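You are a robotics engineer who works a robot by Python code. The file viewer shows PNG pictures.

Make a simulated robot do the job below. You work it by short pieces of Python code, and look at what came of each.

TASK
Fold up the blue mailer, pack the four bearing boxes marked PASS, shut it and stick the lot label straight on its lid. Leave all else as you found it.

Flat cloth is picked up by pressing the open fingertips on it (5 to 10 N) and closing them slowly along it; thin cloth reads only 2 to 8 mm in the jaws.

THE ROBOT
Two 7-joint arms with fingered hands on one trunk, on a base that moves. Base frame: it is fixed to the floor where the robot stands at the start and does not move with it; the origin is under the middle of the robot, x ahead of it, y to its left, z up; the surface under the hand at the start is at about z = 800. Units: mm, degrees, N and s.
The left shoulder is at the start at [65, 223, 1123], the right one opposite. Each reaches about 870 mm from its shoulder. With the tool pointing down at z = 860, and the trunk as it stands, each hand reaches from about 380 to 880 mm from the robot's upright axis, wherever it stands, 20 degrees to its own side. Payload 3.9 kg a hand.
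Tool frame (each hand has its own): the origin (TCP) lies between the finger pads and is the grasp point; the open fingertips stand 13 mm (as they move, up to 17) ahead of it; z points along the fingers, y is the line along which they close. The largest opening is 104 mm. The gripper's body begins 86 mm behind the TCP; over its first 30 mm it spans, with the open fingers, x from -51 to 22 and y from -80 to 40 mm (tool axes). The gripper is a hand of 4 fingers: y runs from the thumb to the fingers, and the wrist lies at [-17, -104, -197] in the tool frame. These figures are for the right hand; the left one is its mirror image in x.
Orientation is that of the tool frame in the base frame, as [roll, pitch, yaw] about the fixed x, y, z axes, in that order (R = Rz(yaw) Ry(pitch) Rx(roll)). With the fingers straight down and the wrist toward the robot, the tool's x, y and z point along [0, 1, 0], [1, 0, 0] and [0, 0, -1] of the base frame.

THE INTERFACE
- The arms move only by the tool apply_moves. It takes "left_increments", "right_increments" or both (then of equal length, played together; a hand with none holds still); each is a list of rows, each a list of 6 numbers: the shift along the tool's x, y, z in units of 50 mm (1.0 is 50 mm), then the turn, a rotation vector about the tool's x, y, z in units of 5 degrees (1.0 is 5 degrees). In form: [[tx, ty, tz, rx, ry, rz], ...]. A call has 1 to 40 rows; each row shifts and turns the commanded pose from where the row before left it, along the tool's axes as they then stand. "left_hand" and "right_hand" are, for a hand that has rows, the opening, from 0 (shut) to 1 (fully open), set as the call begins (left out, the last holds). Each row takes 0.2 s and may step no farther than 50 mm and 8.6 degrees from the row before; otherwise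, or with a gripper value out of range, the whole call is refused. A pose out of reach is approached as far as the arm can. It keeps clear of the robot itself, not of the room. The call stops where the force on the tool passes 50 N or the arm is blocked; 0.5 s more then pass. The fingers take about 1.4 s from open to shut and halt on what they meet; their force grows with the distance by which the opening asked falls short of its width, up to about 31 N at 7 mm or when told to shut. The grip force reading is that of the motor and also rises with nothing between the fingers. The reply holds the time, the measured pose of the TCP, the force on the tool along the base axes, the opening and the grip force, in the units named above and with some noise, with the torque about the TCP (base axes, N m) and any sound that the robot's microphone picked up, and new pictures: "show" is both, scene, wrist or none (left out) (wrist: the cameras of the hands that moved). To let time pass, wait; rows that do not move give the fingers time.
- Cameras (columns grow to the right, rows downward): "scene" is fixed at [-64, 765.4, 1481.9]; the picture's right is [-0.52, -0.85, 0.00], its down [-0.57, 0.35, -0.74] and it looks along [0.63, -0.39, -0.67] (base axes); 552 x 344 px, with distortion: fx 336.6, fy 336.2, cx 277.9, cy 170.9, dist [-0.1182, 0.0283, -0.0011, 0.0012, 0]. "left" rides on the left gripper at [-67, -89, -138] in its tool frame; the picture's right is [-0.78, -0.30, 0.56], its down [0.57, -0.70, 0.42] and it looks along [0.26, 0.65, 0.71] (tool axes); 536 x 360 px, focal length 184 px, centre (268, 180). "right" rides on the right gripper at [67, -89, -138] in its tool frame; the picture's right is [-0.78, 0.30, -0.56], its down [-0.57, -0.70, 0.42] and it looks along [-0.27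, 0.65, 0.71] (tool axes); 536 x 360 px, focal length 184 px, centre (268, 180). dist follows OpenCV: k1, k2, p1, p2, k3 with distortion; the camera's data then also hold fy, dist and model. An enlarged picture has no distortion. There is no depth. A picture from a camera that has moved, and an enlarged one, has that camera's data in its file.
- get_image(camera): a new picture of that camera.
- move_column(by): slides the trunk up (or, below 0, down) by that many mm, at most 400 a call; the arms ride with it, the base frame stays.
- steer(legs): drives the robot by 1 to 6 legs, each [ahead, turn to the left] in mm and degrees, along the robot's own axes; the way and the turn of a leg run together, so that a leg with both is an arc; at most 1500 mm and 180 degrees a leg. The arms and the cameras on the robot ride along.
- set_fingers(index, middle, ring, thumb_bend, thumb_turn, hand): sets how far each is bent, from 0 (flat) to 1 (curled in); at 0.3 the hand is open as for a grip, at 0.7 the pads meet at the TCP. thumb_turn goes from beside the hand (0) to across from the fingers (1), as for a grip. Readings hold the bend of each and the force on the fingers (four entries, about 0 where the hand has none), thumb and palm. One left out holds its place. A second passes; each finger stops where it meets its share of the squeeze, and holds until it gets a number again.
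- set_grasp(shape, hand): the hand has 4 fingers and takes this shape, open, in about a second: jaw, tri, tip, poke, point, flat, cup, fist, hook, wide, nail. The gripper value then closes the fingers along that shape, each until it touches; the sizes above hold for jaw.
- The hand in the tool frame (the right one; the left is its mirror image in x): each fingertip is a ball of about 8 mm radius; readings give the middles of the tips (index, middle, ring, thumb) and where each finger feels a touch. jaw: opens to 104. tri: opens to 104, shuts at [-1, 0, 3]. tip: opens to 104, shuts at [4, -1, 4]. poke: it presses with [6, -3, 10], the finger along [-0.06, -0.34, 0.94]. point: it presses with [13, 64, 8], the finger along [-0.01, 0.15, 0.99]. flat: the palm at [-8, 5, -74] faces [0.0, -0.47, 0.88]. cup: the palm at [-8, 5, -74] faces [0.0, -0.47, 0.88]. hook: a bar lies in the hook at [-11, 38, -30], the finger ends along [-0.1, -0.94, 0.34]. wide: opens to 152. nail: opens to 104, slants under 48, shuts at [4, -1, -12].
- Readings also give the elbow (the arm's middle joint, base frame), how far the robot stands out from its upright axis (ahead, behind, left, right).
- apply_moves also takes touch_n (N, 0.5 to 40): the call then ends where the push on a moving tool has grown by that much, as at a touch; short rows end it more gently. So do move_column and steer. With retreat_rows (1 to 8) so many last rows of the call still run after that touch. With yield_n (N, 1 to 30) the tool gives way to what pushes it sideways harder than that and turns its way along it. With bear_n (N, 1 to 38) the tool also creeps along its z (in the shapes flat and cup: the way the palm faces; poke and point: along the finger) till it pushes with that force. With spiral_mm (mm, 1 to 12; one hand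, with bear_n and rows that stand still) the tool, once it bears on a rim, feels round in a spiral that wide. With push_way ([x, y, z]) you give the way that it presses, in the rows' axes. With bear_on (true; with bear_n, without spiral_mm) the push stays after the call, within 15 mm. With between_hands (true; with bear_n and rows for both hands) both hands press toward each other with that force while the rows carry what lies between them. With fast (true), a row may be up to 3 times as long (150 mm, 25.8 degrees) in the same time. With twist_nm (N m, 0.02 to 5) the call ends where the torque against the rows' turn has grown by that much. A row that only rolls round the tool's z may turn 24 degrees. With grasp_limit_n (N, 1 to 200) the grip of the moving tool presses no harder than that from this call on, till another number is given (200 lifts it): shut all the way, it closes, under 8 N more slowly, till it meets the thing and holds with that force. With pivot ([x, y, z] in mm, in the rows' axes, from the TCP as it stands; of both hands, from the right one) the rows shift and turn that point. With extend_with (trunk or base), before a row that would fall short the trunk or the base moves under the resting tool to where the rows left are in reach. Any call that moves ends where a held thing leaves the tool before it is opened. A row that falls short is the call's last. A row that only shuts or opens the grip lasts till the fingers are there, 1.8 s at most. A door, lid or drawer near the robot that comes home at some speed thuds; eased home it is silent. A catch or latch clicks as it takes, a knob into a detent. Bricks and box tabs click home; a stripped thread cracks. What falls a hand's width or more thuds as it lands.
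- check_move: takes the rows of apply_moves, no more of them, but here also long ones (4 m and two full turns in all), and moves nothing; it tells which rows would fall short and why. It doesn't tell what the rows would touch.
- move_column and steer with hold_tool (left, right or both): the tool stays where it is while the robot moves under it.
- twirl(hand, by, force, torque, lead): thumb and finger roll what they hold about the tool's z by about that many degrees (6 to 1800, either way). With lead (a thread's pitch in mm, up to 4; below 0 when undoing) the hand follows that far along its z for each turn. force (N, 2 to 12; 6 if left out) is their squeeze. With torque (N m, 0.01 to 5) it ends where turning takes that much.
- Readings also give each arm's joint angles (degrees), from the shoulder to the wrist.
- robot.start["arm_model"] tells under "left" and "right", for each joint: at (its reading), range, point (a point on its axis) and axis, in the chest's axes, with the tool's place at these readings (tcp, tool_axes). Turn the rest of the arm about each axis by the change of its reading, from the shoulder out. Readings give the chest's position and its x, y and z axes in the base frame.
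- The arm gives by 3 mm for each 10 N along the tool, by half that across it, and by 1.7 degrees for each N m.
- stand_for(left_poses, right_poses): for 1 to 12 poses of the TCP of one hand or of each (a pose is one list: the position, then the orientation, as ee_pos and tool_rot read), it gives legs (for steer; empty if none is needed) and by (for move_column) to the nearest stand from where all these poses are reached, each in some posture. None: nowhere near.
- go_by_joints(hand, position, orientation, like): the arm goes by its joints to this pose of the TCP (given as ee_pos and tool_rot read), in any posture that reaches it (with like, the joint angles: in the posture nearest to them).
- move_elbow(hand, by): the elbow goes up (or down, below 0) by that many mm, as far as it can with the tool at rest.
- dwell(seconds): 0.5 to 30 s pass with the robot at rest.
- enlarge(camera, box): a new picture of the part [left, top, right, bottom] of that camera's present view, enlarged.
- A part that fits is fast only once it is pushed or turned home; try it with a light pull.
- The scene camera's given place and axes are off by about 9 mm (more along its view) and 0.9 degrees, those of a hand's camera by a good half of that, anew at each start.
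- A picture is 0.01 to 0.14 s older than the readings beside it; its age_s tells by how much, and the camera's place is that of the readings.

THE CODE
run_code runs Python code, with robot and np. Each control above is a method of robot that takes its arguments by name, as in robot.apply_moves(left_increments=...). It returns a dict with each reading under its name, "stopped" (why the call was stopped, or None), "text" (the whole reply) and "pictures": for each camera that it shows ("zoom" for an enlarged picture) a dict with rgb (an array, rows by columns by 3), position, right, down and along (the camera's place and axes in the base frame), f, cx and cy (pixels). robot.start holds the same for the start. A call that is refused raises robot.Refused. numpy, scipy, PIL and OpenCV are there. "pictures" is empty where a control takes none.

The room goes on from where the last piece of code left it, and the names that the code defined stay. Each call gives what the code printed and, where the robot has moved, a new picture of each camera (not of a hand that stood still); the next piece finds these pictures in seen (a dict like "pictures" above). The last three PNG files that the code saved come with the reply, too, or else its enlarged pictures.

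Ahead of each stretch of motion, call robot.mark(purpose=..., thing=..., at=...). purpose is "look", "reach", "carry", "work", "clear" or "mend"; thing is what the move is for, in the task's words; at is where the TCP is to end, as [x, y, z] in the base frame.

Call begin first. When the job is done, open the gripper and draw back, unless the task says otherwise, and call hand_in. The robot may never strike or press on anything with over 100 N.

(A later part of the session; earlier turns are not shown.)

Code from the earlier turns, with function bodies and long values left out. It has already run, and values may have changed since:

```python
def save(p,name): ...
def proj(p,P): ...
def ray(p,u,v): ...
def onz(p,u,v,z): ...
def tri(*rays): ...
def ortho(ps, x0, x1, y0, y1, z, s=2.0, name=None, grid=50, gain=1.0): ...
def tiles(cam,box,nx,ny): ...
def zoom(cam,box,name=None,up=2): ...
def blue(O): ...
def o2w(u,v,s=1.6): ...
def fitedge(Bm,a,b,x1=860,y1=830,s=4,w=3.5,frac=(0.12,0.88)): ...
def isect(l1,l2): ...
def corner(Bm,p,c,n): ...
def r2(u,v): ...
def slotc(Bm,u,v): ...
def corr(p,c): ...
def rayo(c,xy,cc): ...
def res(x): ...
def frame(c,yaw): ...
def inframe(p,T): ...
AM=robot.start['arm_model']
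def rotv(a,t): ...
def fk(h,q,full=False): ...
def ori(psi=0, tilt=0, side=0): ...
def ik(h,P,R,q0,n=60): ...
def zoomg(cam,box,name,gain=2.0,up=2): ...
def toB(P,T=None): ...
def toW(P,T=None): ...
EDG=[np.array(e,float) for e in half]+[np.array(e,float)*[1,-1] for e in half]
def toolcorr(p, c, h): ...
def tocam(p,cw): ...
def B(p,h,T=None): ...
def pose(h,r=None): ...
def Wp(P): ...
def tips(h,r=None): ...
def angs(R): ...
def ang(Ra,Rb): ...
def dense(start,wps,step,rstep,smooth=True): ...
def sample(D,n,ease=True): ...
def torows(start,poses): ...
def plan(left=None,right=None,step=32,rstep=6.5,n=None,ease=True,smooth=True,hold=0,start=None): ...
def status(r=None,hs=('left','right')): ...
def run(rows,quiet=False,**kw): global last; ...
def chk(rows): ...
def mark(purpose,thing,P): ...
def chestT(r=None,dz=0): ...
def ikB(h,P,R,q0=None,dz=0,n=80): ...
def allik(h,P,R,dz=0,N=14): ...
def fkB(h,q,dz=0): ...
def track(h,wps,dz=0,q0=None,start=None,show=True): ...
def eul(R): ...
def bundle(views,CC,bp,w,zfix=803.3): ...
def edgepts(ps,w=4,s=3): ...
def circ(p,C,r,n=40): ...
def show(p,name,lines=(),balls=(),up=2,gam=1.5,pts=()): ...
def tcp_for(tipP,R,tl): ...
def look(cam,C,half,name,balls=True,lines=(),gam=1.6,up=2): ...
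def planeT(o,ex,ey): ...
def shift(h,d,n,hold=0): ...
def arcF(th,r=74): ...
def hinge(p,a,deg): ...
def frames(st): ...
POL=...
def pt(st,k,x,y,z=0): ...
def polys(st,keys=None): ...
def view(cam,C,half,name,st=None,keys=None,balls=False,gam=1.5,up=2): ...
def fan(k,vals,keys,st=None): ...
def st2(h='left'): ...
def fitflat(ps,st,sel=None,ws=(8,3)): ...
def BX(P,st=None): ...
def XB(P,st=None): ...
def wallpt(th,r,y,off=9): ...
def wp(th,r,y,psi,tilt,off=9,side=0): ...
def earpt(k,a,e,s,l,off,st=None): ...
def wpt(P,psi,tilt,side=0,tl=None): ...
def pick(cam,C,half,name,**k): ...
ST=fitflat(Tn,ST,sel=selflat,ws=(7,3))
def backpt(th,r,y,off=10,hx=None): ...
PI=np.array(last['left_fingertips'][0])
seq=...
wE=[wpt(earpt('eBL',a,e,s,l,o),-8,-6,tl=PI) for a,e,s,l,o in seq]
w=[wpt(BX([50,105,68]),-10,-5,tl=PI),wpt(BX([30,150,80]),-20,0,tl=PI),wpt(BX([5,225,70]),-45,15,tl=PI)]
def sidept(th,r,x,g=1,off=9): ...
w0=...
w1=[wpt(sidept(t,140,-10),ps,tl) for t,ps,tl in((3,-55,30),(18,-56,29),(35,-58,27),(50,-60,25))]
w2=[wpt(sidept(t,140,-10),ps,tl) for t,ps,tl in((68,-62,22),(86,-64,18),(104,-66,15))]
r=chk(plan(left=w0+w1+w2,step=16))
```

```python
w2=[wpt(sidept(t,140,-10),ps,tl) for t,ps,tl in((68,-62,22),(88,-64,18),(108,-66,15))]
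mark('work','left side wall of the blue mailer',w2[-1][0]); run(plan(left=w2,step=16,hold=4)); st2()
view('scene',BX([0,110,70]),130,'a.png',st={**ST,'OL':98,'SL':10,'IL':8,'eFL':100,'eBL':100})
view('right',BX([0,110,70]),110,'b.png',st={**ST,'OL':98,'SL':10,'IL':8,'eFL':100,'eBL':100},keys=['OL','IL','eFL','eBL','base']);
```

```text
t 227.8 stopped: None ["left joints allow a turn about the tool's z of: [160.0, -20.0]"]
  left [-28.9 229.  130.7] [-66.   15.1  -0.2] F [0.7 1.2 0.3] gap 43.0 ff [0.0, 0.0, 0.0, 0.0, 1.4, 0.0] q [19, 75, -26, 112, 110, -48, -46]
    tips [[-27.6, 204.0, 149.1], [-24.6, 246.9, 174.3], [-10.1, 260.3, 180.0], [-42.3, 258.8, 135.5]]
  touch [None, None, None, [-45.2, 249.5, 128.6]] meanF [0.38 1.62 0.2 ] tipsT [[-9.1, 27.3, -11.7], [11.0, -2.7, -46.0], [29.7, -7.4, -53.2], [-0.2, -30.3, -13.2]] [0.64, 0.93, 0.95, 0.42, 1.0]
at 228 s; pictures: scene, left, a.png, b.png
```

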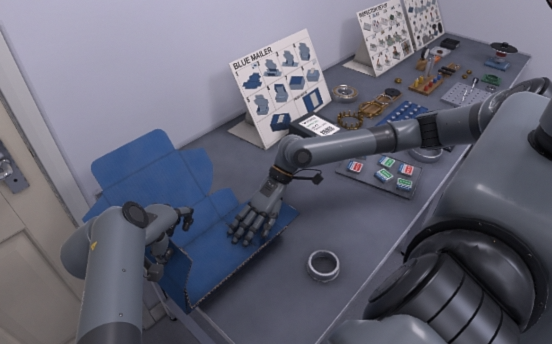

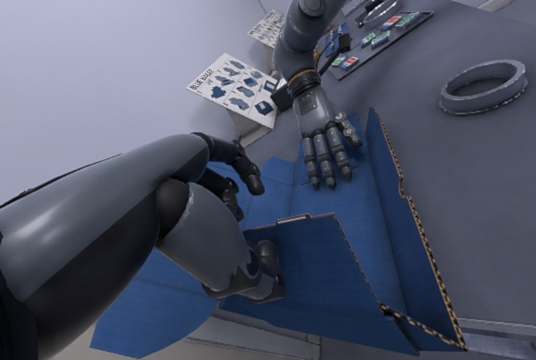

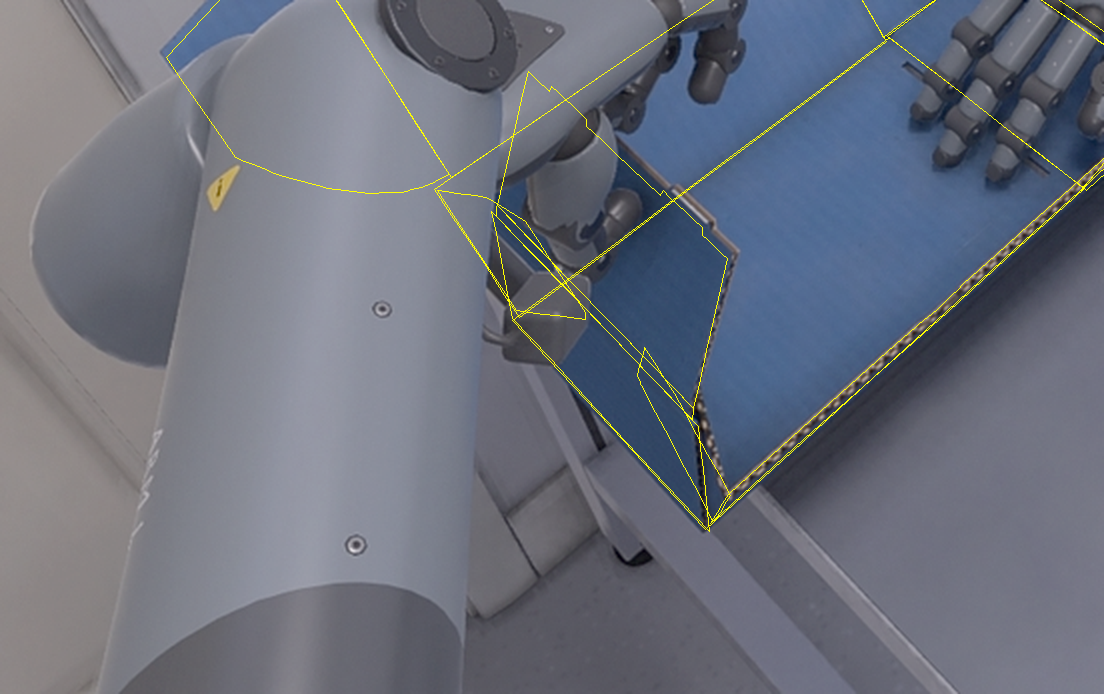

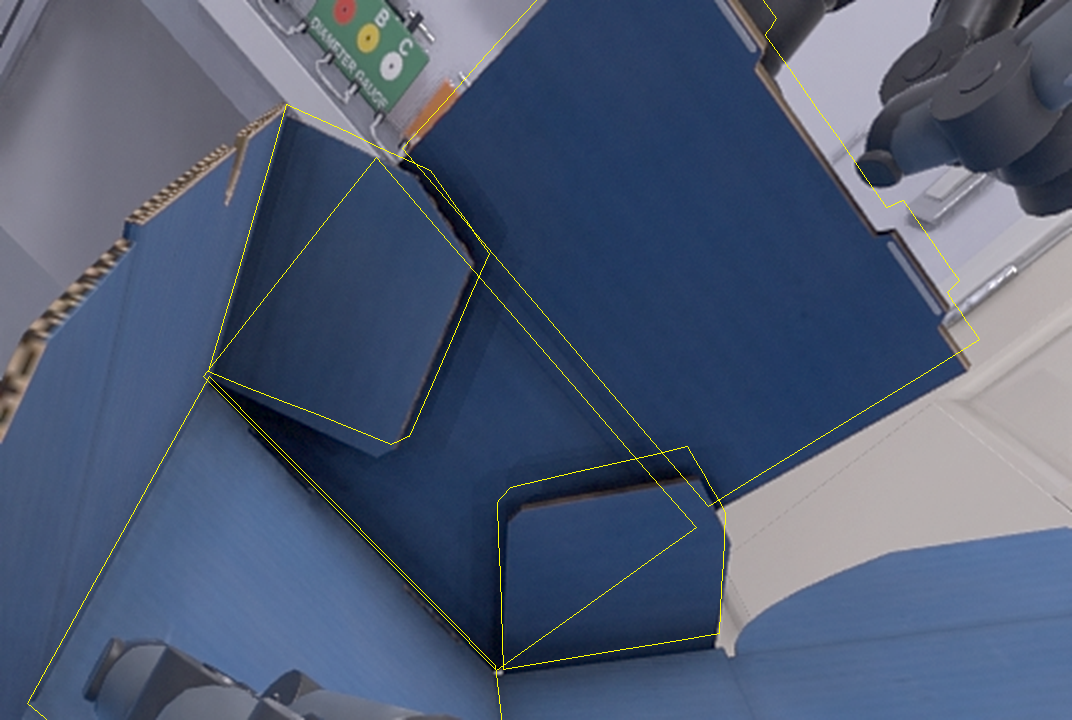

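```python
Pl,Rl=pose('left'); Pr,Rr=pose('right')
rows=plan(left=[(Pl+[0,-56,0],Rl)],right=[(Pr+[0,-72,0],Rr)],step=10,hold=2); r=chk(rows)
mark('carry','blue mailer (back onto the table)',Pr+[0,-72,0]); run(rows); st2(); st2('right')
st={**ST,'y':ST['y']-70}
selR=[22,23,24,32,33,34,35]
Tn=[B(p,'right') for p in tiles('right',[150,150,400,360],2,2)]
view('scene',BX([0,0,50],st),220,'a.png',st={**st,'OL':95,'SL':6,'IL':5,'eFL':100,'eBL':100});
```

```text
every row is in reach
left fingertips at the last pose, as now bent (base frame): [[416.0, 657.0, 953.0], [406.0, 700.0, 978.0], [416.0, 717.0, 984.0], [386.0, 706.0, 939.0]]
right fingertips at the last pose, as now bent (base frame): [[422.0, 514.0, 797.0], [444.0, 532.0, 792.0], [474.0, 532.0, 797.0], [410.0, 469.0, 819.0]]
t 230.3 stopped: None ["left joints allow a turn about the tool's z of: [170.0, -130.0]", "right joints allow a turn about the tool's z of: [160.0, -150.0]"]
  left [-28.3 172.6 129.6] [-66.   15.   -0.2] F [0.9 0.  2.3] gap 42.9 ff [0.0, 0.1, 0.0, 0.1, 1.7, 0.0] q [24, 71, -32, 117, 99, -44, -35]
    tips [[-27.1, 147.6, 148.0], [-24.0, 190.4, 173.3], [-9.5, 203.9, 178.9], [-42.4, 203.2, 134.3]]
  right [-51.3 -77.6 -20.9] [89.6  2.9 -0.8] F [-0.2  8.2 14.1] gap 0.0 ff [0.0, 14.2, 0.0, 0.0, 0.0, 0.0] q [32, 46, -50, 99, 84, -57, -51]
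    tips [[-67.2, 16.4, 7.2], [-40.1, 27.3, 4.7], [-11.8, 17.7, 7.7], [-92.3, -23.8, 27.3]]
  touch [None, None, None, [-44.2, 208.6, 125.3]] meanF [-0.03  0.72  1.87] tipsT [[-9.1, 27.3, -11.7], [11.0, -2.7, -46.0], [29.7, -7.4, -53.2], [-0.5, -31.3, -13.3]] [0.64, 0.93, 0.95, 0.41, 1.0]
  touch [None, [-40.7, 28.2, 0.5], None, None] meanF [ 0.58  8.22 14.15] tipsT [[16.2, 95.2, -23.6], [-10.7, 106.1, -20.1], [-39.2, 96.9, -23.2], [40.7, 55.8, -46.0]] [0.0, 0.0, 0.0, 0.7, 0.02]
at 230 s; pictures: scene, right, left, a.png
```

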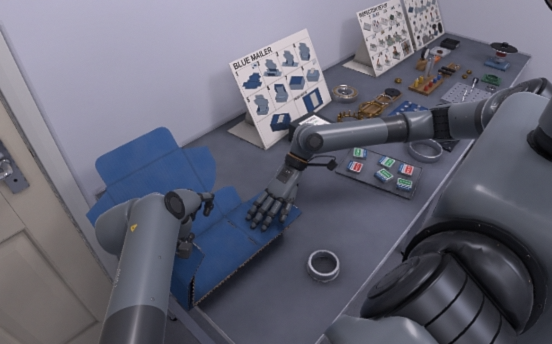

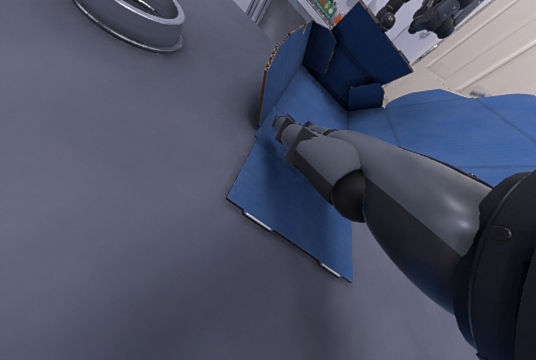

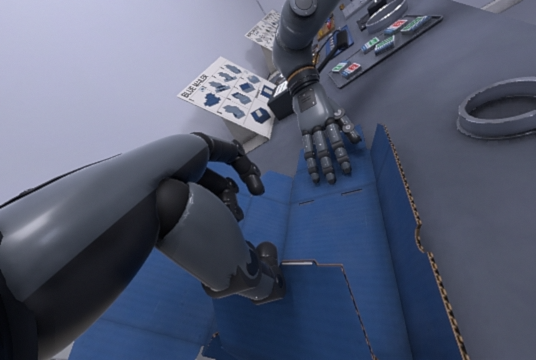

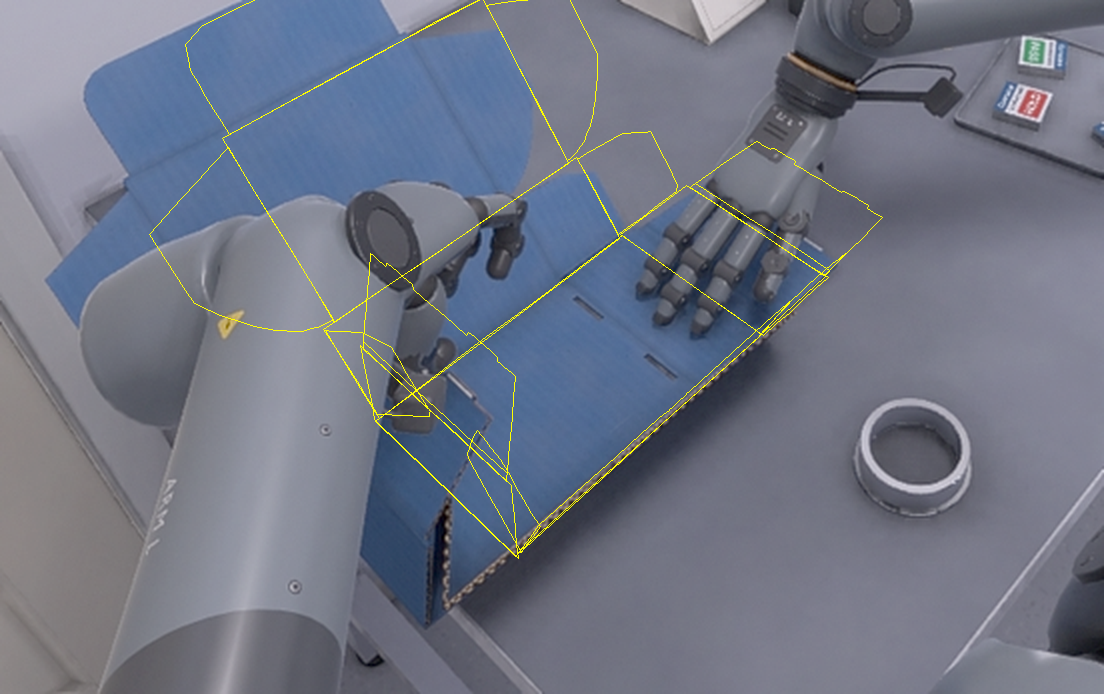

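```python
import inspect
status()
print(ST)
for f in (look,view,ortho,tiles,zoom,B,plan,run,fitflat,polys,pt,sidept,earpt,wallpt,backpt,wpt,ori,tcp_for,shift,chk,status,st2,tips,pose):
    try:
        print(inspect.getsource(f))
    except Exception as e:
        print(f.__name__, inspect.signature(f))
```

```text
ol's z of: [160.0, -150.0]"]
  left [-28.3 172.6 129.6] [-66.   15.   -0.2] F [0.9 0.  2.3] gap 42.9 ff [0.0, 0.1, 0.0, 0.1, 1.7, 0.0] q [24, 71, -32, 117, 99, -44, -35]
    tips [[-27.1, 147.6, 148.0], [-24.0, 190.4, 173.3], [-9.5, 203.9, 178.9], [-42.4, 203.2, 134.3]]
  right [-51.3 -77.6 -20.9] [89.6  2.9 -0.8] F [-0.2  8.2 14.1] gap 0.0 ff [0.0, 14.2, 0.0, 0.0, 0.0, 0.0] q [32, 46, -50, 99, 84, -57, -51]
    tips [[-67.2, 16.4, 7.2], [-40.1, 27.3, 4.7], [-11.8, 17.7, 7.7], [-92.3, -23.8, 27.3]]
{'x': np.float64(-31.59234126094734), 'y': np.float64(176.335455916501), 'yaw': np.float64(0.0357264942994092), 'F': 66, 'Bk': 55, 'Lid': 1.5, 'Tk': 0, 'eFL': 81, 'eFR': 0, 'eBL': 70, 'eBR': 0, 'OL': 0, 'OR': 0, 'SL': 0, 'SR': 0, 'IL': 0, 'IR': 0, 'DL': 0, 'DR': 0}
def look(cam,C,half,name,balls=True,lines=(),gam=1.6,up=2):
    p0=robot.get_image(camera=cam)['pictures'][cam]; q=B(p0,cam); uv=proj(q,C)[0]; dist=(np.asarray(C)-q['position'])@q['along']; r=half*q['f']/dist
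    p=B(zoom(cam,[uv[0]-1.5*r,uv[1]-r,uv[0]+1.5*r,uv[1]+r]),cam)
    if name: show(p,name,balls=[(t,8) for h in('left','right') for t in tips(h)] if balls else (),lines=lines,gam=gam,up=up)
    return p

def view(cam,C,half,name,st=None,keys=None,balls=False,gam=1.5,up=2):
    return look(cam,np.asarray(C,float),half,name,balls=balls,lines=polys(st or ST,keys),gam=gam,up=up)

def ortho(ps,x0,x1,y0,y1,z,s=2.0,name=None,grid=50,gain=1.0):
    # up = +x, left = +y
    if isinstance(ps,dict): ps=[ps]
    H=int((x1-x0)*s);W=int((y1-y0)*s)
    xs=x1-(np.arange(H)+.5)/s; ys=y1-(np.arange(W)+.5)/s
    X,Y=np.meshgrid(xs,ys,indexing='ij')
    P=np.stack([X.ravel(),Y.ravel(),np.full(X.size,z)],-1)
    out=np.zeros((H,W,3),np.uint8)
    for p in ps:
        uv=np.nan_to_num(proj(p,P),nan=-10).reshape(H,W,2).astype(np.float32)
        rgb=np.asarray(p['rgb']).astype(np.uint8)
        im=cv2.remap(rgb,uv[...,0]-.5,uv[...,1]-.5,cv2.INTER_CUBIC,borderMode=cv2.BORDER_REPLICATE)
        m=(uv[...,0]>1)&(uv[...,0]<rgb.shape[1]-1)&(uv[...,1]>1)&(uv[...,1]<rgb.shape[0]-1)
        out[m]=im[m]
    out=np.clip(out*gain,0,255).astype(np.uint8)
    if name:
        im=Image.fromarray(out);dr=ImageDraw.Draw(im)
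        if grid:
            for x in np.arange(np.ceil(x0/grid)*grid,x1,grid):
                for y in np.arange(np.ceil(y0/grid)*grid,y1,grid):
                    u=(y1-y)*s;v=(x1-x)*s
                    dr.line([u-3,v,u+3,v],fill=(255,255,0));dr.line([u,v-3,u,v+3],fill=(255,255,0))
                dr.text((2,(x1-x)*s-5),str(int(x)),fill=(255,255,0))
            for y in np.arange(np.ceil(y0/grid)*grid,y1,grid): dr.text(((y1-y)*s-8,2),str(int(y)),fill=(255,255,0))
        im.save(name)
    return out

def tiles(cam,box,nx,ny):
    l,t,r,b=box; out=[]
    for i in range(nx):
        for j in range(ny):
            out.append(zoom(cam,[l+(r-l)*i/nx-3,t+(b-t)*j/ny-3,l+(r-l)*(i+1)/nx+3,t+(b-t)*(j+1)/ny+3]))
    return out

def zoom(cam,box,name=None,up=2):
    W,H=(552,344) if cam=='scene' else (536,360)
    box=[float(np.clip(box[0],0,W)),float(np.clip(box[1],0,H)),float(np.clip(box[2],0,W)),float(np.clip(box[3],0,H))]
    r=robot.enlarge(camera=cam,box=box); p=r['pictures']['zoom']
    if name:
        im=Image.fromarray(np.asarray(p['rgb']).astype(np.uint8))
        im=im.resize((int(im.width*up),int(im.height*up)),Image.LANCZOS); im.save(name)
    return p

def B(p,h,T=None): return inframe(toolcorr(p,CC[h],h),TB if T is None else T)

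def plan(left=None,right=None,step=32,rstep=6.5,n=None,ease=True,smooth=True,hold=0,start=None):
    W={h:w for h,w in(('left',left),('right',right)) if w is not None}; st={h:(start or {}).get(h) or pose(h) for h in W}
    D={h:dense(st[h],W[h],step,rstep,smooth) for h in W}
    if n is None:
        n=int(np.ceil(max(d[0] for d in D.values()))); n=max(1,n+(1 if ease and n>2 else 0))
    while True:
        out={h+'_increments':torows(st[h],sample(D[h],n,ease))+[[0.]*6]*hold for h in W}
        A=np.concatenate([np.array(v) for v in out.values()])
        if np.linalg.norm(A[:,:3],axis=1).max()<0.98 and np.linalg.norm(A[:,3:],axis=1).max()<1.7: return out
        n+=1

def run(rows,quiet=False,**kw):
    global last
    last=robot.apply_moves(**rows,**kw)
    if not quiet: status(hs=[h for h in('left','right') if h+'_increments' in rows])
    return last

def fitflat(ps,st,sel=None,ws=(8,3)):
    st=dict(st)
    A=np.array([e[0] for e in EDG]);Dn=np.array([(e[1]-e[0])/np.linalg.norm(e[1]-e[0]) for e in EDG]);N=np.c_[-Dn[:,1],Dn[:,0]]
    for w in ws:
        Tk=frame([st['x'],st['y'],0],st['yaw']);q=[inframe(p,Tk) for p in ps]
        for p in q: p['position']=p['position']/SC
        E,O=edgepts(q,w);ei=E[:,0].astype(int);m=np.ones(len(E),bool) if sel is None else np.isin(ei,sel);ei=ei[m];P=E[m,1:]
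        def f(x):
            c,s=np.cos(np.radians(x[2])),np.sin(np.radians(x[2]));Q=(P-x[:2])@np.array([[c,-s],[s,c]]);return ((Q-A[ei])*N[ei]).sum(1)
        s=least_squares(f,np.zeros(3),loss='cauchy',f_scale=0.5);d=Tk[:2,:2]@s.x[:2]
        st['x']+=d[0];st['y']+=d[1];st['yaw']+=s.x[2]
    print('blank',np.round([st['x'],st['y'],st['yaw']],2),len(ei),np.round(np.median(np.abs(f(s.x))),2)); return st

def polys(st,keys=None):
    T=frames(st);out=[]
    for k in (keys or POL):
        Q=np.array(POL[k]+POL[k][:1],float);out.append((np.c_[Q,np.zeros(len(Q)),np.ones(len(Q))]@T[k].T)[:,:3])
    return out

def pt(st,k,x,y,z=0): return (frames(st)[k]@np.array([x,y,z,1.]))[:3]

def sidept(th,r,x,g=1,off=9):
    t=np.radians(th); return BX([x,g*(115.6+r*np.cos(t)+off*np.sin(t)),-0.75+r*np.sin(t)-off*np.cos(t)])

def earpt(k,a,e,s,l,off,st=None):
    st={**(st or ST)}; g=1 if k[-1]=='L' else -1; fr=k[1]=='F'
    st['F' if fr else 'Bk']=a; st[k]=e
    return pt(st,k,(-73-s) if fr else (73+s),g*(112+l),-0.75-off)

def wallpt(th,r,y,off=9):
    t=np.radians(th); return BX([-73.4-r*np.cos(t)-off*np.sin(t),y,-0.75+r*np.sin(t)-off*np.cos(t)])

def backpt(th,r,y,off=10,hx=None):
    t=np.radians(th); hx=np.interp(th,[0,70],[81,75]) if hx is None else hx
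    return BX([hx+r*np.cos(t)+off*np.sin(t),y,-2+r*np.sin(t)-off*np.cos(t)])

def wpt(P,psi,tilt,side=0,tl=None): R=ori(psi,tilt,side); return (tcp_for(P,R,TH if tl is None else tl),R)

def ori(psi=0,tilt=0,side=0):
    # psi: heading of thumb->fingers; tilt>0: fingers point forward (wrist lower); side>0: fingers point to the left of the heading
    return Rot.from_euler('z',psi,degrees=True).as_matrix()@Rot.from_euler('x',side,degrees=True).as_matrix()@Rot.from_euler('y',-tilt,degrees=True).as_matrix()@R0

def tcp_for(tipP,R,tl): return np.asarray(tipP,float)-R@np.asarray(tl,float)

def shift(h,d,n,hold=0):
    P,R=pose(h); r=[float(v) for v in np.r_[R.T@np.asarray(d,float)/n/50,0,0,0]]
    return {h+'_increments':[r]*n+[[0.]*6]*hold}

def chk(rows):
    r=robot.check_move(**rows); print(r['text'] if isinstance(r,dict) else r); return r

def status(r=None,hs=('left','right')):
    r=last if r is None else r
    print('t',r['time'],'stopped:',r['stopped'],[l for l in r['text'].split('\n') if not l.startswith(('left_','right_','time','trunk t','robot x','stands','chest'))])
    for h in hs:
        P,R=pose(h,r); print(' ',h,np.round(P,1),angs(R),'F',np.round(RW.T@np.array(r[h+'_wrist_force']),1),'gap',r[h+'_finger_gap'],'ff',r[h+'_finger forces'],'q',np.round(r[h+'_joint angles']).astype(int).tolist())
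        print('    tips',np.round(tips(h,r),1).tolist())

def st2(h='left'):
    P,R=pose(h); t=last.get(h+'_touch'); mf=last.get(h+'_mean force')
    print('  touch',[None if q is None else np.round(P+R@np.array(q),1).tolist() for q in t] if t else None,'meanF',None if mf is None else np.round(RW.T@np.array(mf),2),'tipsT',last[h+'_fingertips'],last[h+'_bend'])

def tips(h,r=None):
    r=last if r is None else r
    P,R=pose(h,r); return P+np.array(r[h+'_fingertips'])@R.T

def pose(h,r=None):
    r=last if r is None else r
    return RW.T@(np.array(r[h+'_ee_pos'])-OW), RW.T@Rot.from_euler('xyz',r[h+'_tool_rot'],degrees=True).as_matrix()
at 230 s; pictures: none, as the robot has not moved
```

```python
S0={**ST,'OL':100,'SL':25,'IL':25,'eFL':105,'eBL':105}
p=view('scene',BX([0,0,30]),230,'a.png',st=S0,balls=True)
for c,n in(('left','b.png'),('right','c.png')):
    p0=robot.get_image(camera=c)['pictures'][c]; q=B(p0,c)
    show(q,n,balls=[(t,8) for h in('left','right') for t in tips(h)],lines=polys(S0),gam=1.5,up=2)
print(POL); print(EDG)
```

```text
{'base': [(-73, -115), (-73, 115), (73, 115), (73, -115)], 'F': [(-73, -112), (-73, 112), (-147, 112), (-147, 11), (-140, 8), (-136.5, 0), (-140, -8), (-147, -11), (-147, -112)], 'Bk': [(73, -112), (73, 112), (146.5, 112), (146.5, -112)], 'Lid': [(146.5, -103.5), (146.5, 103.5), (287.5, 103.5), (287.5, -103.5)], 'Tk': [(287.5, -98.8), (287.5, 98.8), (334, 98.8), (349, 93), (355, 78), (355, -78), (349, -93), (334, -98.8)], 'eBL': [(76, 112), (76, 177), (80, 181.2), (129.5, 181.2), (142, 157), (145, 112)], 'eFL': [(-76, 112), (-76, 177), (-80, 181.2), (-129.5, 181.2), (-142, 157), (-145, 112)], 'OL': [(-74.5, 115), (-74.5, 189.5), (74.5, 189.5), (74.5, 115)], 'SL': [(-70.5, 189.5), (-70.5, 196), (70.5, 196), (70.5, 189.5)], 'IL':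 [(-70.5, 196), (-67.5, 268), (-52, 268), (-51, 271), (-26, 271), (-25, 268), (25, 268), (26, 271), (51, 271), (52, 268), (67.5, 268), (70.5, 196)], 'DL': [(148.5, 103.5), (150, 114), (154, 124), (162, 135), (174, 147), (190, 159), (207, 169), (258, 169), (281, 103.5)], 'eBR': [(76, -112), (76, -177), (80, -181.2), (129.5, -181.2), (142, -157), (145, -112)], 'eFR': [(-76, -112), (-76, -177), (-80, -181.2), (-129.5, -181.2), (-142, -157), (-145, -112)], 'OR': [(-74.5, -115), (-74.5, -189.5), (74.5, -189.5), (74.5, -115)], 'SR': [(-70.5, -189.5), (-70.5, -196), (70.5, -196), (70.5, -189.5)], 'IR': [(-70.5, -196), (-67.5, -268), (-52, -268), (-51, -271), (-26, -271), (-25, -268), (25, -268), (26, -271), (51, -271), (52, -268), (67.5, -268), (70.5, -196)], 'DR': [(148.5, -103.5), (150, -114), (154, -124), (162, -135), (174, -147), (190, -159), (207, -169), (258, -169), (281, -103.5)]}
[array([[-147.,   14.],
       [-147.,  110.]]), array([[-145.3,  114. ],
       [-142.3,  155. ]]), array([[-141.5,  158. ],
       [-130.5,  180. ]]), array([[-128. ,  181.2],
       [ -82. ,  181.2]]), array([[-70.5, 192. ],
       [-67.6, 266. ]]), array([[ 70.5, 192. ],
       [ 67.6, 266. ]]), array([[-22., 268.],
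       [ 22., 268.]]), array([[ 82. , 181.2],
       [128. , 181.2]]), array([[130.5, 180. ],
       [141.5, 158. ]]), array([[142. , 155. ],
       [144.5, 114. ]]), array([[209., 169.],
       [256., 169.]]), array([[259. , 166. ],
       [280.5, 106. ]]), array([[290. ,  98.8],
       [330. ,  98.8]]), array([[355.,   0.],
       [355.,  75.]]), array([[-52. , 106.4],
       [-25. , 106.4]]), array([[-52. , 110.8],
       [-25. , 110.8]]), array([[ 52. , 106.4],
       [ 25. , 106.4]]), array([[ 52. , 110.8],
       [ 25. , 110.8]]), array([[-147.,  -14.],
       [-147., -110.]]), array([[-145.3, -114. ],
       [-142.3, -155. ]]), array([[-141.5, -158. ],
       [-130.5, -180. ]]), array([[-128. , -181.2],
       [ -82. , -181.2]]), array([[ -70.5, -192. ],
       [ -67.6, -266. ]]), array([[  70.5, -192. ],
       [  67.6, -266. ]]), array([[ -22., -268.],
       [  22., -268.]]), array([[  82. , -181.2],
       [ 128. , -181.2]]), array([[ 130.5, -180. ],
       [ 141.5, -158. ]]), array([[ 142. , -155. ],
       [ 144.5, -114. ]]), array([[ 209., -169.],
       [ 256., -169.]]), array([[ 259. , -166. ],
       [ 280.5, -106. ]]), array([[290. , -98.8],
       [330. , -98.8]]), array([[355.,  -0.],
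       [355., -75.]]), array([[ -52. , -106.4],
       [ -25. , -106.4]]), array([[ -52. , -110.8],
       [ -25. , -110.8]]), array([[  52. , -106.4],
       [  25. , -106.4]]), array([[  52. , -110.8],
       [  25. , -110.8]])]
at 230 s; pictures: a.png, b.png, c.png
```

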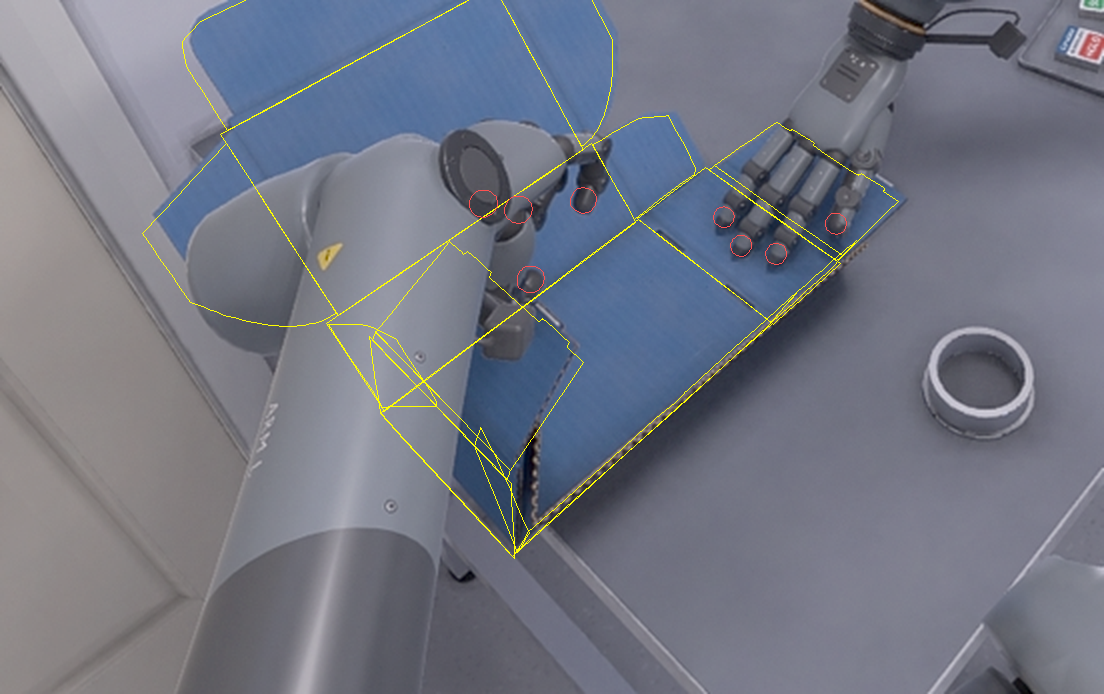

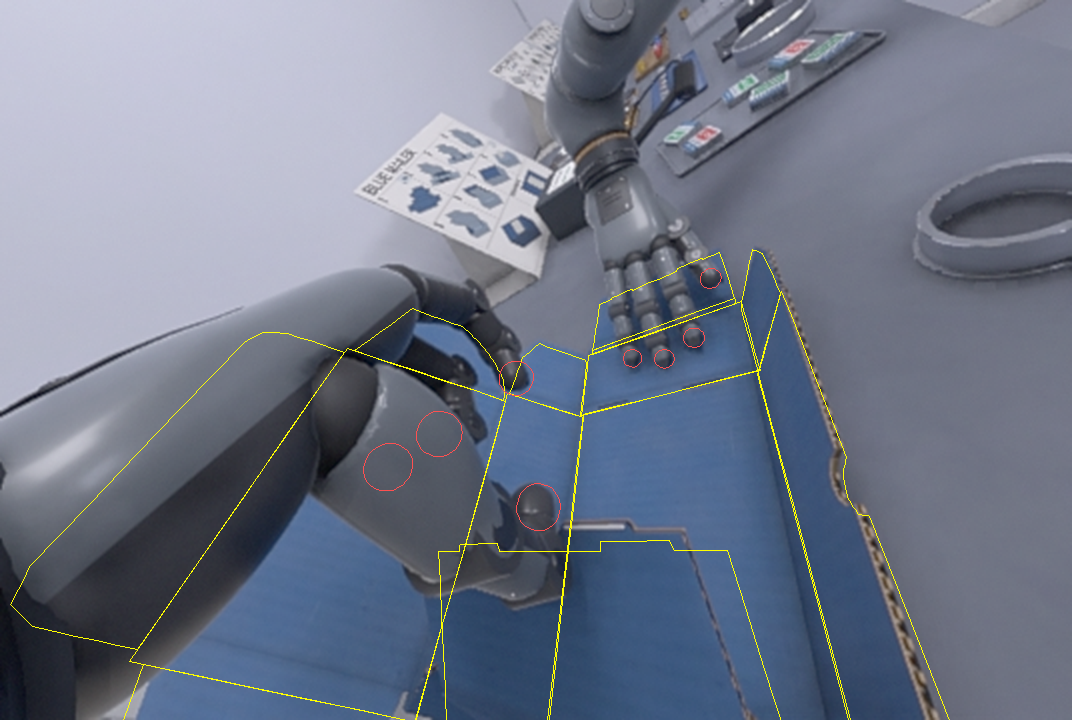

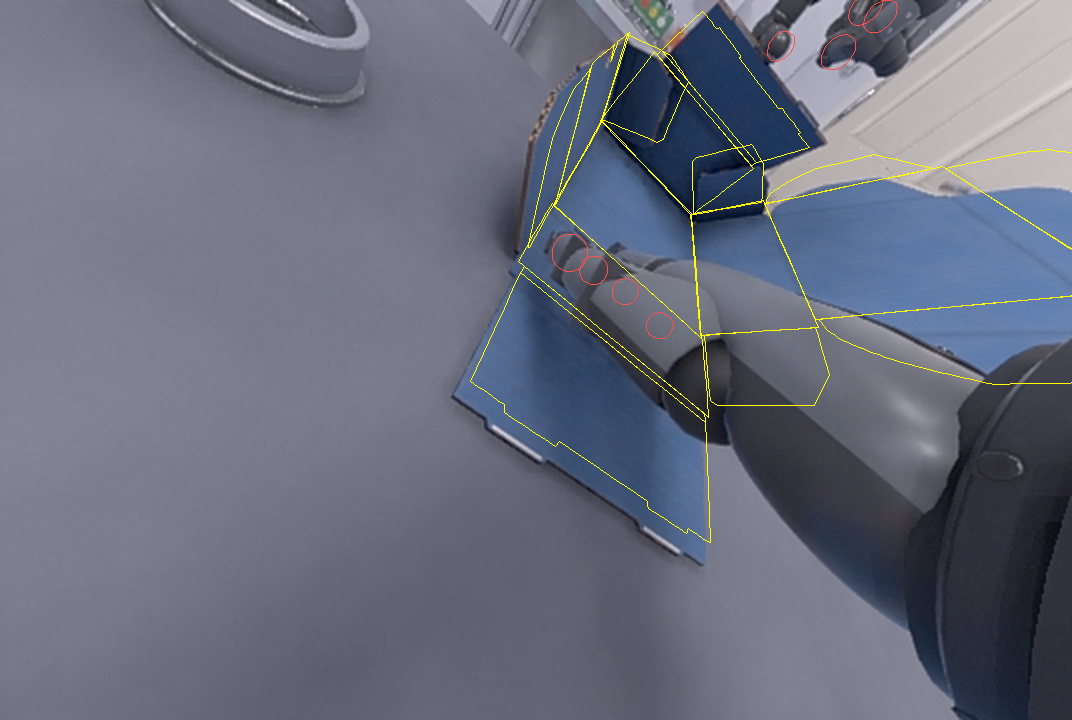

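```python
pr=look('right',BX([0,-200,0]),110,None); 
psn=look('scene',BX([0,-190,0]),100,None)
pl=look('left',BX([0,-150,0]),110,None)
for nm,pp in(('r',pr),('s',psn),('l',pl)):
    try: s_=fitflat([pp],{**ST,'y':170},sel=[22,23,24,34,35,36,37],ws=(8,3))
    except Exception as e: print(nm,e)
S0={**ST,'y':170,'OL':100,'SL':40,'IL':0,'eFL':105,'eBL':105}
show(pr,'a.png',lines=polys(S0),gam=1.5,up=2);show(psn,'b.png',lines=polys(S0),gam=1.5,up=2)
p=view('right',BX([0,90,70]),120,'c.png',st=S0,gam=2.2)
```

```text
blank [-29.54 166.15  -1.09] 44 0.2
blank [-31.88 168.29  -0.57] 52 0.1
blank [-27.22 168.83  -1.15] 53 0.2
at 230 s; pictures: a.png, b.png, c.png
```

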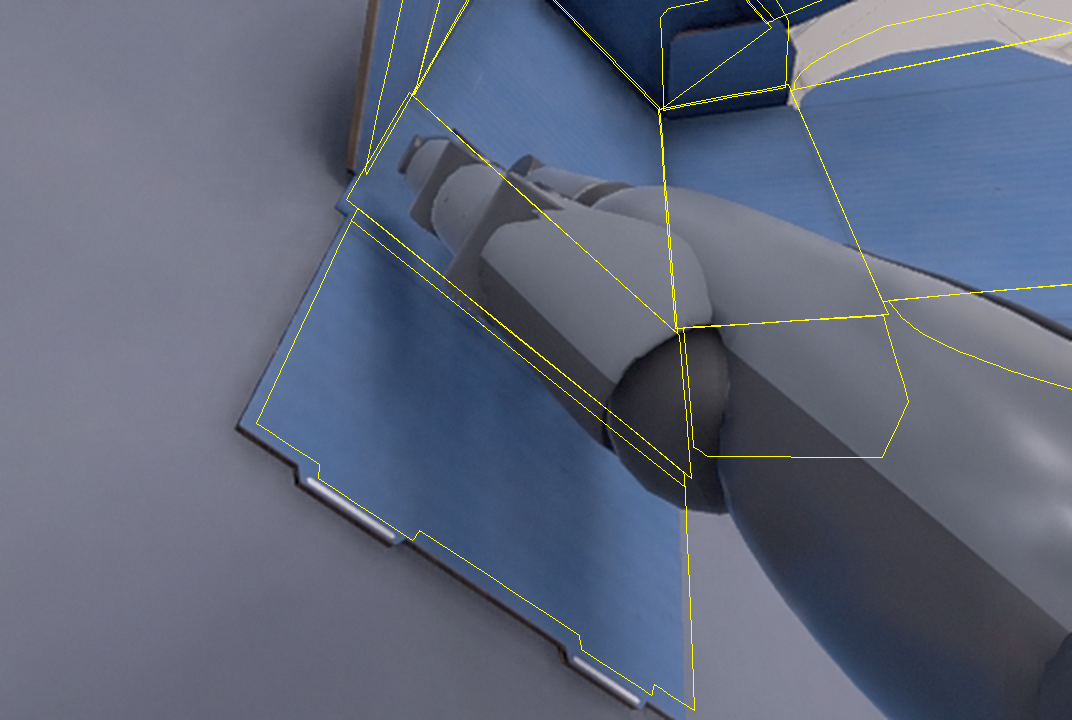

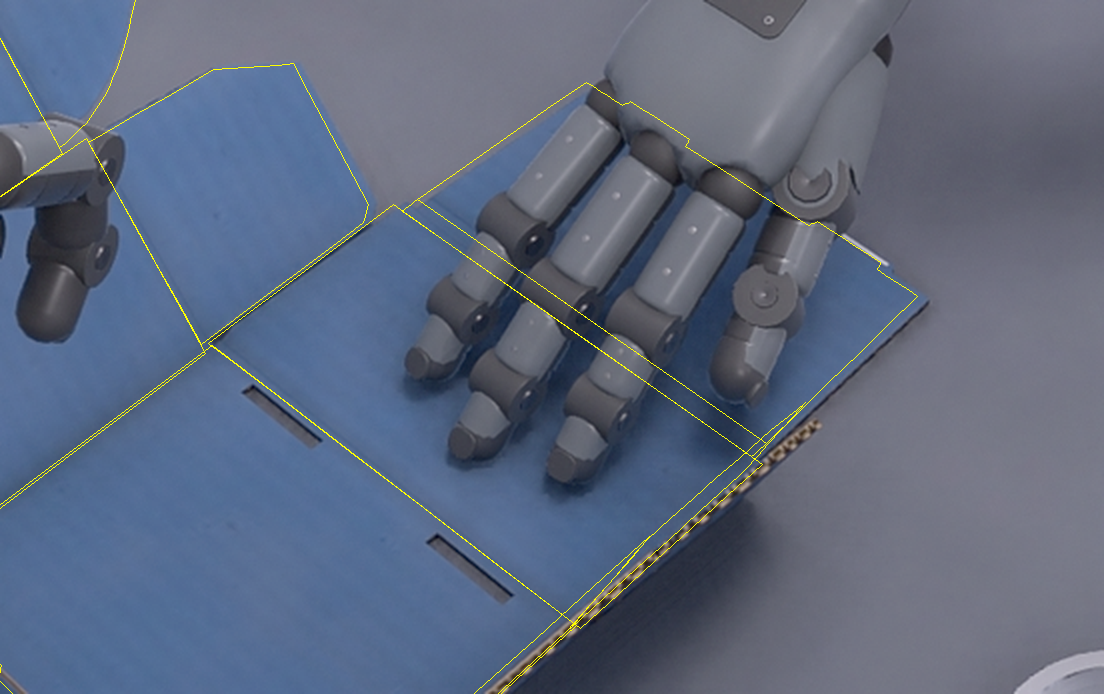

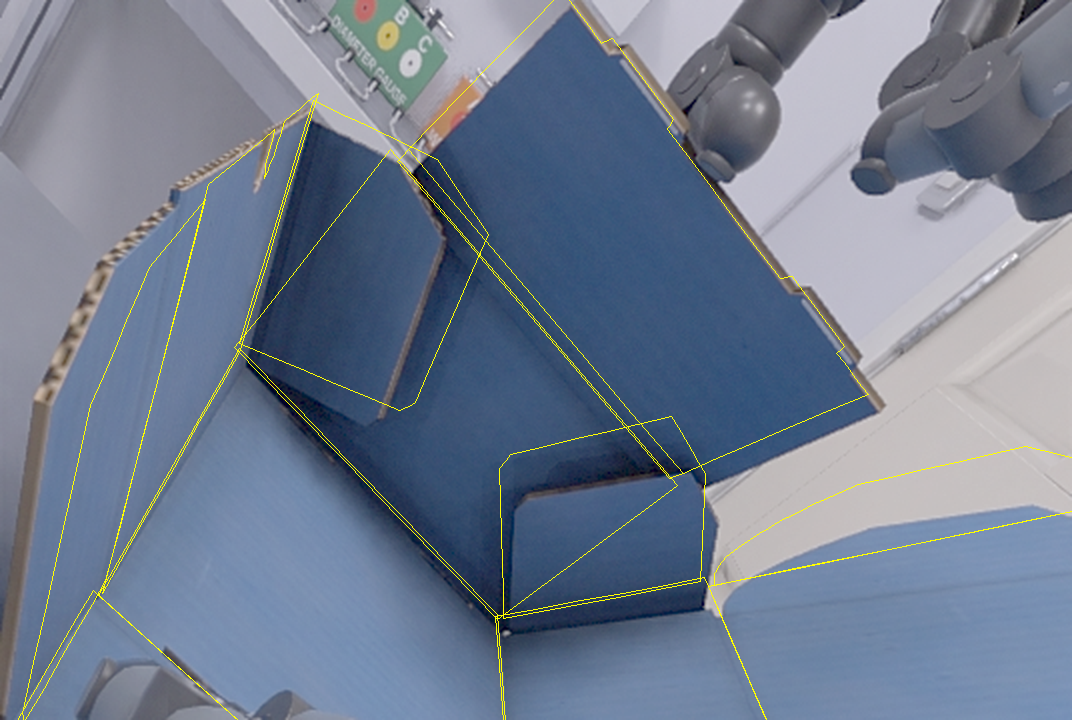

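```python
ST.update(x=-30.5,y=167.5,yaw=-0.9,OL=48,SL=20)
Pp=BX([-73.75,45,48]);Rp=ori(ST['yaw'],0)
w=[(np.array([-36,178,192.]),ori(-55,10)),(Pp+[0,0,75],Rp)]
q=track('left',w)
q=track('left',w+[(Pp,Rp)])
q=track('left',w+[(Pp,Rp),(Pp+[0,-62,0],ori(0,0))])
for Yc in (70,105,140,167):
  for tl in (0,15):
    print('Yc',Yc,'tilt',tl,end=' ')
    track('left',[(np.array([-30,Yc+150,130.]),ori(-90,tl)),(np.array([-30,Yc+95,90.]),ori(-90,tl)),(np.array([-30,Yc+112,40.]),ori(-90,tl))])
FTr=np.array([-11,106,-19.])
for Yc in (70,105,140,167):
    print('R Yc',Yc,end=' ')
    R=ori(90,30); track('right',[(tcp_for([-30,Yc-100,79],R,FTr),R)])
    for sd in(-30,30):
        R=ori(90,30,sd); track('right',[(tcp_for([30,Yc-100,100],R,FTr),R)])
print(AM['left']['range'],AM['right']['range'])
```

```text
left end q [8, 72, -35, 142, 25, -72, 66] worst margin 1 err 0.0 elbow [-437.  496.  307.]
left end q [4, 65, -42, 133, 12, -65, 66] worst margin 1 err 0.0 elbow [-452.  480.  269.]
left end q [10, 53, -50, 132, 6, -76, 68] worst margin 1 err 0.0 elbow [-421.  443.  225.]
Yc 70 tilt 0 left end q [34, 56, -42, 99, 95, -67, -57] worst margin 30 err 0.0 elbow [-326.  441.  287.]
Yc 70 tilt 15 left end q [25, 49, -27, 93, 103, -72, -70] worst margin 32 err 0.0 elbow [-350.  428.  245.]
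Yc 105 tilt 0 left end q [32, 58, -39, 98, 97, -69, -62] worst margin 31 err 0.0 elbow [-337.  450.  290.]
Yc 105 tilt 15 left end q [24, 51, -24, 90, 105, -75, -74] worst margin 33 err 0.0 elbow [-356.  435.  249.]
Yc 140 tilt 0 left end q [30, 60, -36, 95, 99, -71, -66] worst margin 32 err 0.0 elbow [-346.  458.  293.]
Yc 140 tilt 15 left end q [23, 52, -22, 86, 107, -78, -78] worst margin 31 err 0.0 elbow [-360.  441.  254.]
Yc 167 tilt 0 left end q [29, 61, -34, 93, 101, -73, -70] worst margin 33 err 0.0 elbow [-352.  462.  295.]
Yc 167 tilt 15 left end q [23, 53, -20, 83, 108, -81, -81] worst margin 29 err 0.0 elbow [-361.  445.  259.]
R Yc 70 right end q [21, 39, -24, 85, 110, -70, -81] worst margin 45 err 0.0 elbow [-358. -383.  206.]
right end q [25, 33, -18, 78, 105, -65, -108] worst margin 46 err 0.0 elbow [-333. -355.  201.]
right end q [39, 32, -26, 59, 114, -88, -61] worst margin 27 err 0.0 elbow [-277. -336.  237.]
R Yc 105 right end q [22, 37, -27, 87, 107, -67, -79] worst margin 46 err 0.0 elbow [-352. -373.  201.]
right end q [26, 31, -22, 80, 103, -61, -105] worst margin 46 err 0.0 elbow [-329. -345.  198.]
right end q [39, 30, -27, 61, 113, -85, -58] worst margin 30 err 0.0 elbow [-276. -324.  232.]
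R Yc 140 right end q [23, 35, -30, 88, 105, -63, -76] worst margin 46 err 0.0 elbow [-345. -360.  197.]
right end q [27, 29, -25, 81, 101, -58, -103] worst margin 46 err 0.0 elbow [-323. -334.  196.]
right end q [39, 27, -28, 62, 111, -82, -56] worst margin 33 err 0.0 elbow [-273. -310.  227.]
R Yc 167 right end q [25, 33, -32, 88, 103, -61, -74] worst margin 46 err 0.0 elbow [-339. -350.  194.]
right end q [29, 28, -28, 81, 99, -55, -101] worst margin 46 err 0.0 elbow [-317. -325.  195.]
right end q [40, 24, -29, 62, 110, -80, -55] worst margin 35 err 0.0 elbow [-269. -298.  225.]
[[-66.0, 170.0], [-23.0, 147.0], [-147.0, 147.0], [2.0, 144.0], [-164.0, 164.0], [-115.0, 115.0], [-172.0, 172.0]] [[-66.0, 170.0], [-23.0, 147.0], [-147.0, 147.0], [2.0, 144.0], [-164.0, 164.0], [-115.0, 115.0], [-172.0, 172.0]]
at 230 s; pictures: none, as the robot has not moved
```

```python
w=[(np.array([-30,176,182.]),ori(-60,12)),(np.array([-66,200,150.]),ori(-28,4)),(Pp+[0,0,52],Rp)]
track('left',w)
rows=plan(left=w); r=chk(rows)
if 'every row' in r['text']:
    mark('reach','front wall of the blue mailer',Pp)
    run(rows)
    last=robot.set_grasp(shape='jaw',hand='left'); status()
    view('scene',BX([0,40,30]),230,'a.png',balls=True)
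    view('right',BX([0,90,70]),150,'b.png',gam=2.2,balls=True)
    view('left',BX([-90,40,50]),110,'c.png',gam=1.8,balls=True)
```

```text
left end q [5, 68, -36, 140, 20, -71, 65] worst margin 4 err 0.0 elbow [-445.  488.  286.]
every row is in reach
left fingertips at the last pose, as now bent (base frame): [[353.0, 696.0, 916.0], [317.0, 707.0, 950.0], [308.0, 724.0, 958.0], [294.0, 688.0, 917.0]]
t 233.7 stopped: None ["left joints allow a turn about the tool's z of: [250.0, -50.0]"]
  left [-104.5  212.9  103.1] [-0.9  0.3 -0.1] F [-0.3 -0.4  0.9] gap 43.5 ff [0.0, 0.0, 0.0, 0.0, 0.0, 0.0] q [8, 72, -39, 140, 20, -69, 68]
    tips [[-77.4, 203.4, 114.9], [-107.3, 224.1, 149.0], [-111.7, 242.9, 156.2], [-135.9, 213.0, 116.2]]
t 234.6 stopped: None []
  left [-104.4  212.9  103.1] [-0.9  0.3 -0.1] F [ 0.7  0.6 -0.3] gap 92.6 ff [0.0, 0.1, 0.0, 0.1, 0.0, 0.0] q [8, 72, -39, 140, 20, -69, 68]
    tips [[-47.8, 200.0, 99.6], [-48.2, 222.9, 98.3], [-54.0, 245.6, 102.3], [-163.6, 214.4, 101.8]]
  right [-51.2 -77.7 -20.5] [89.7  3.  -1. ] F [-0.6  7.5 15.6] gap 0.0 ff [0.0, 15.2, 0.0, 0.1, 0.0, 0.0] q [32, 46, -50, 99, 84, -57, -52]
    tips [[-67.4, 16.2, 7.7], [-40.0, 26.1, 4.1], [-12.0, 17.6, 8.4], [-92.5, -24.1, 27.6]]
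at 235 s; pictures: scene, left, a.png, b.png, c.png
```

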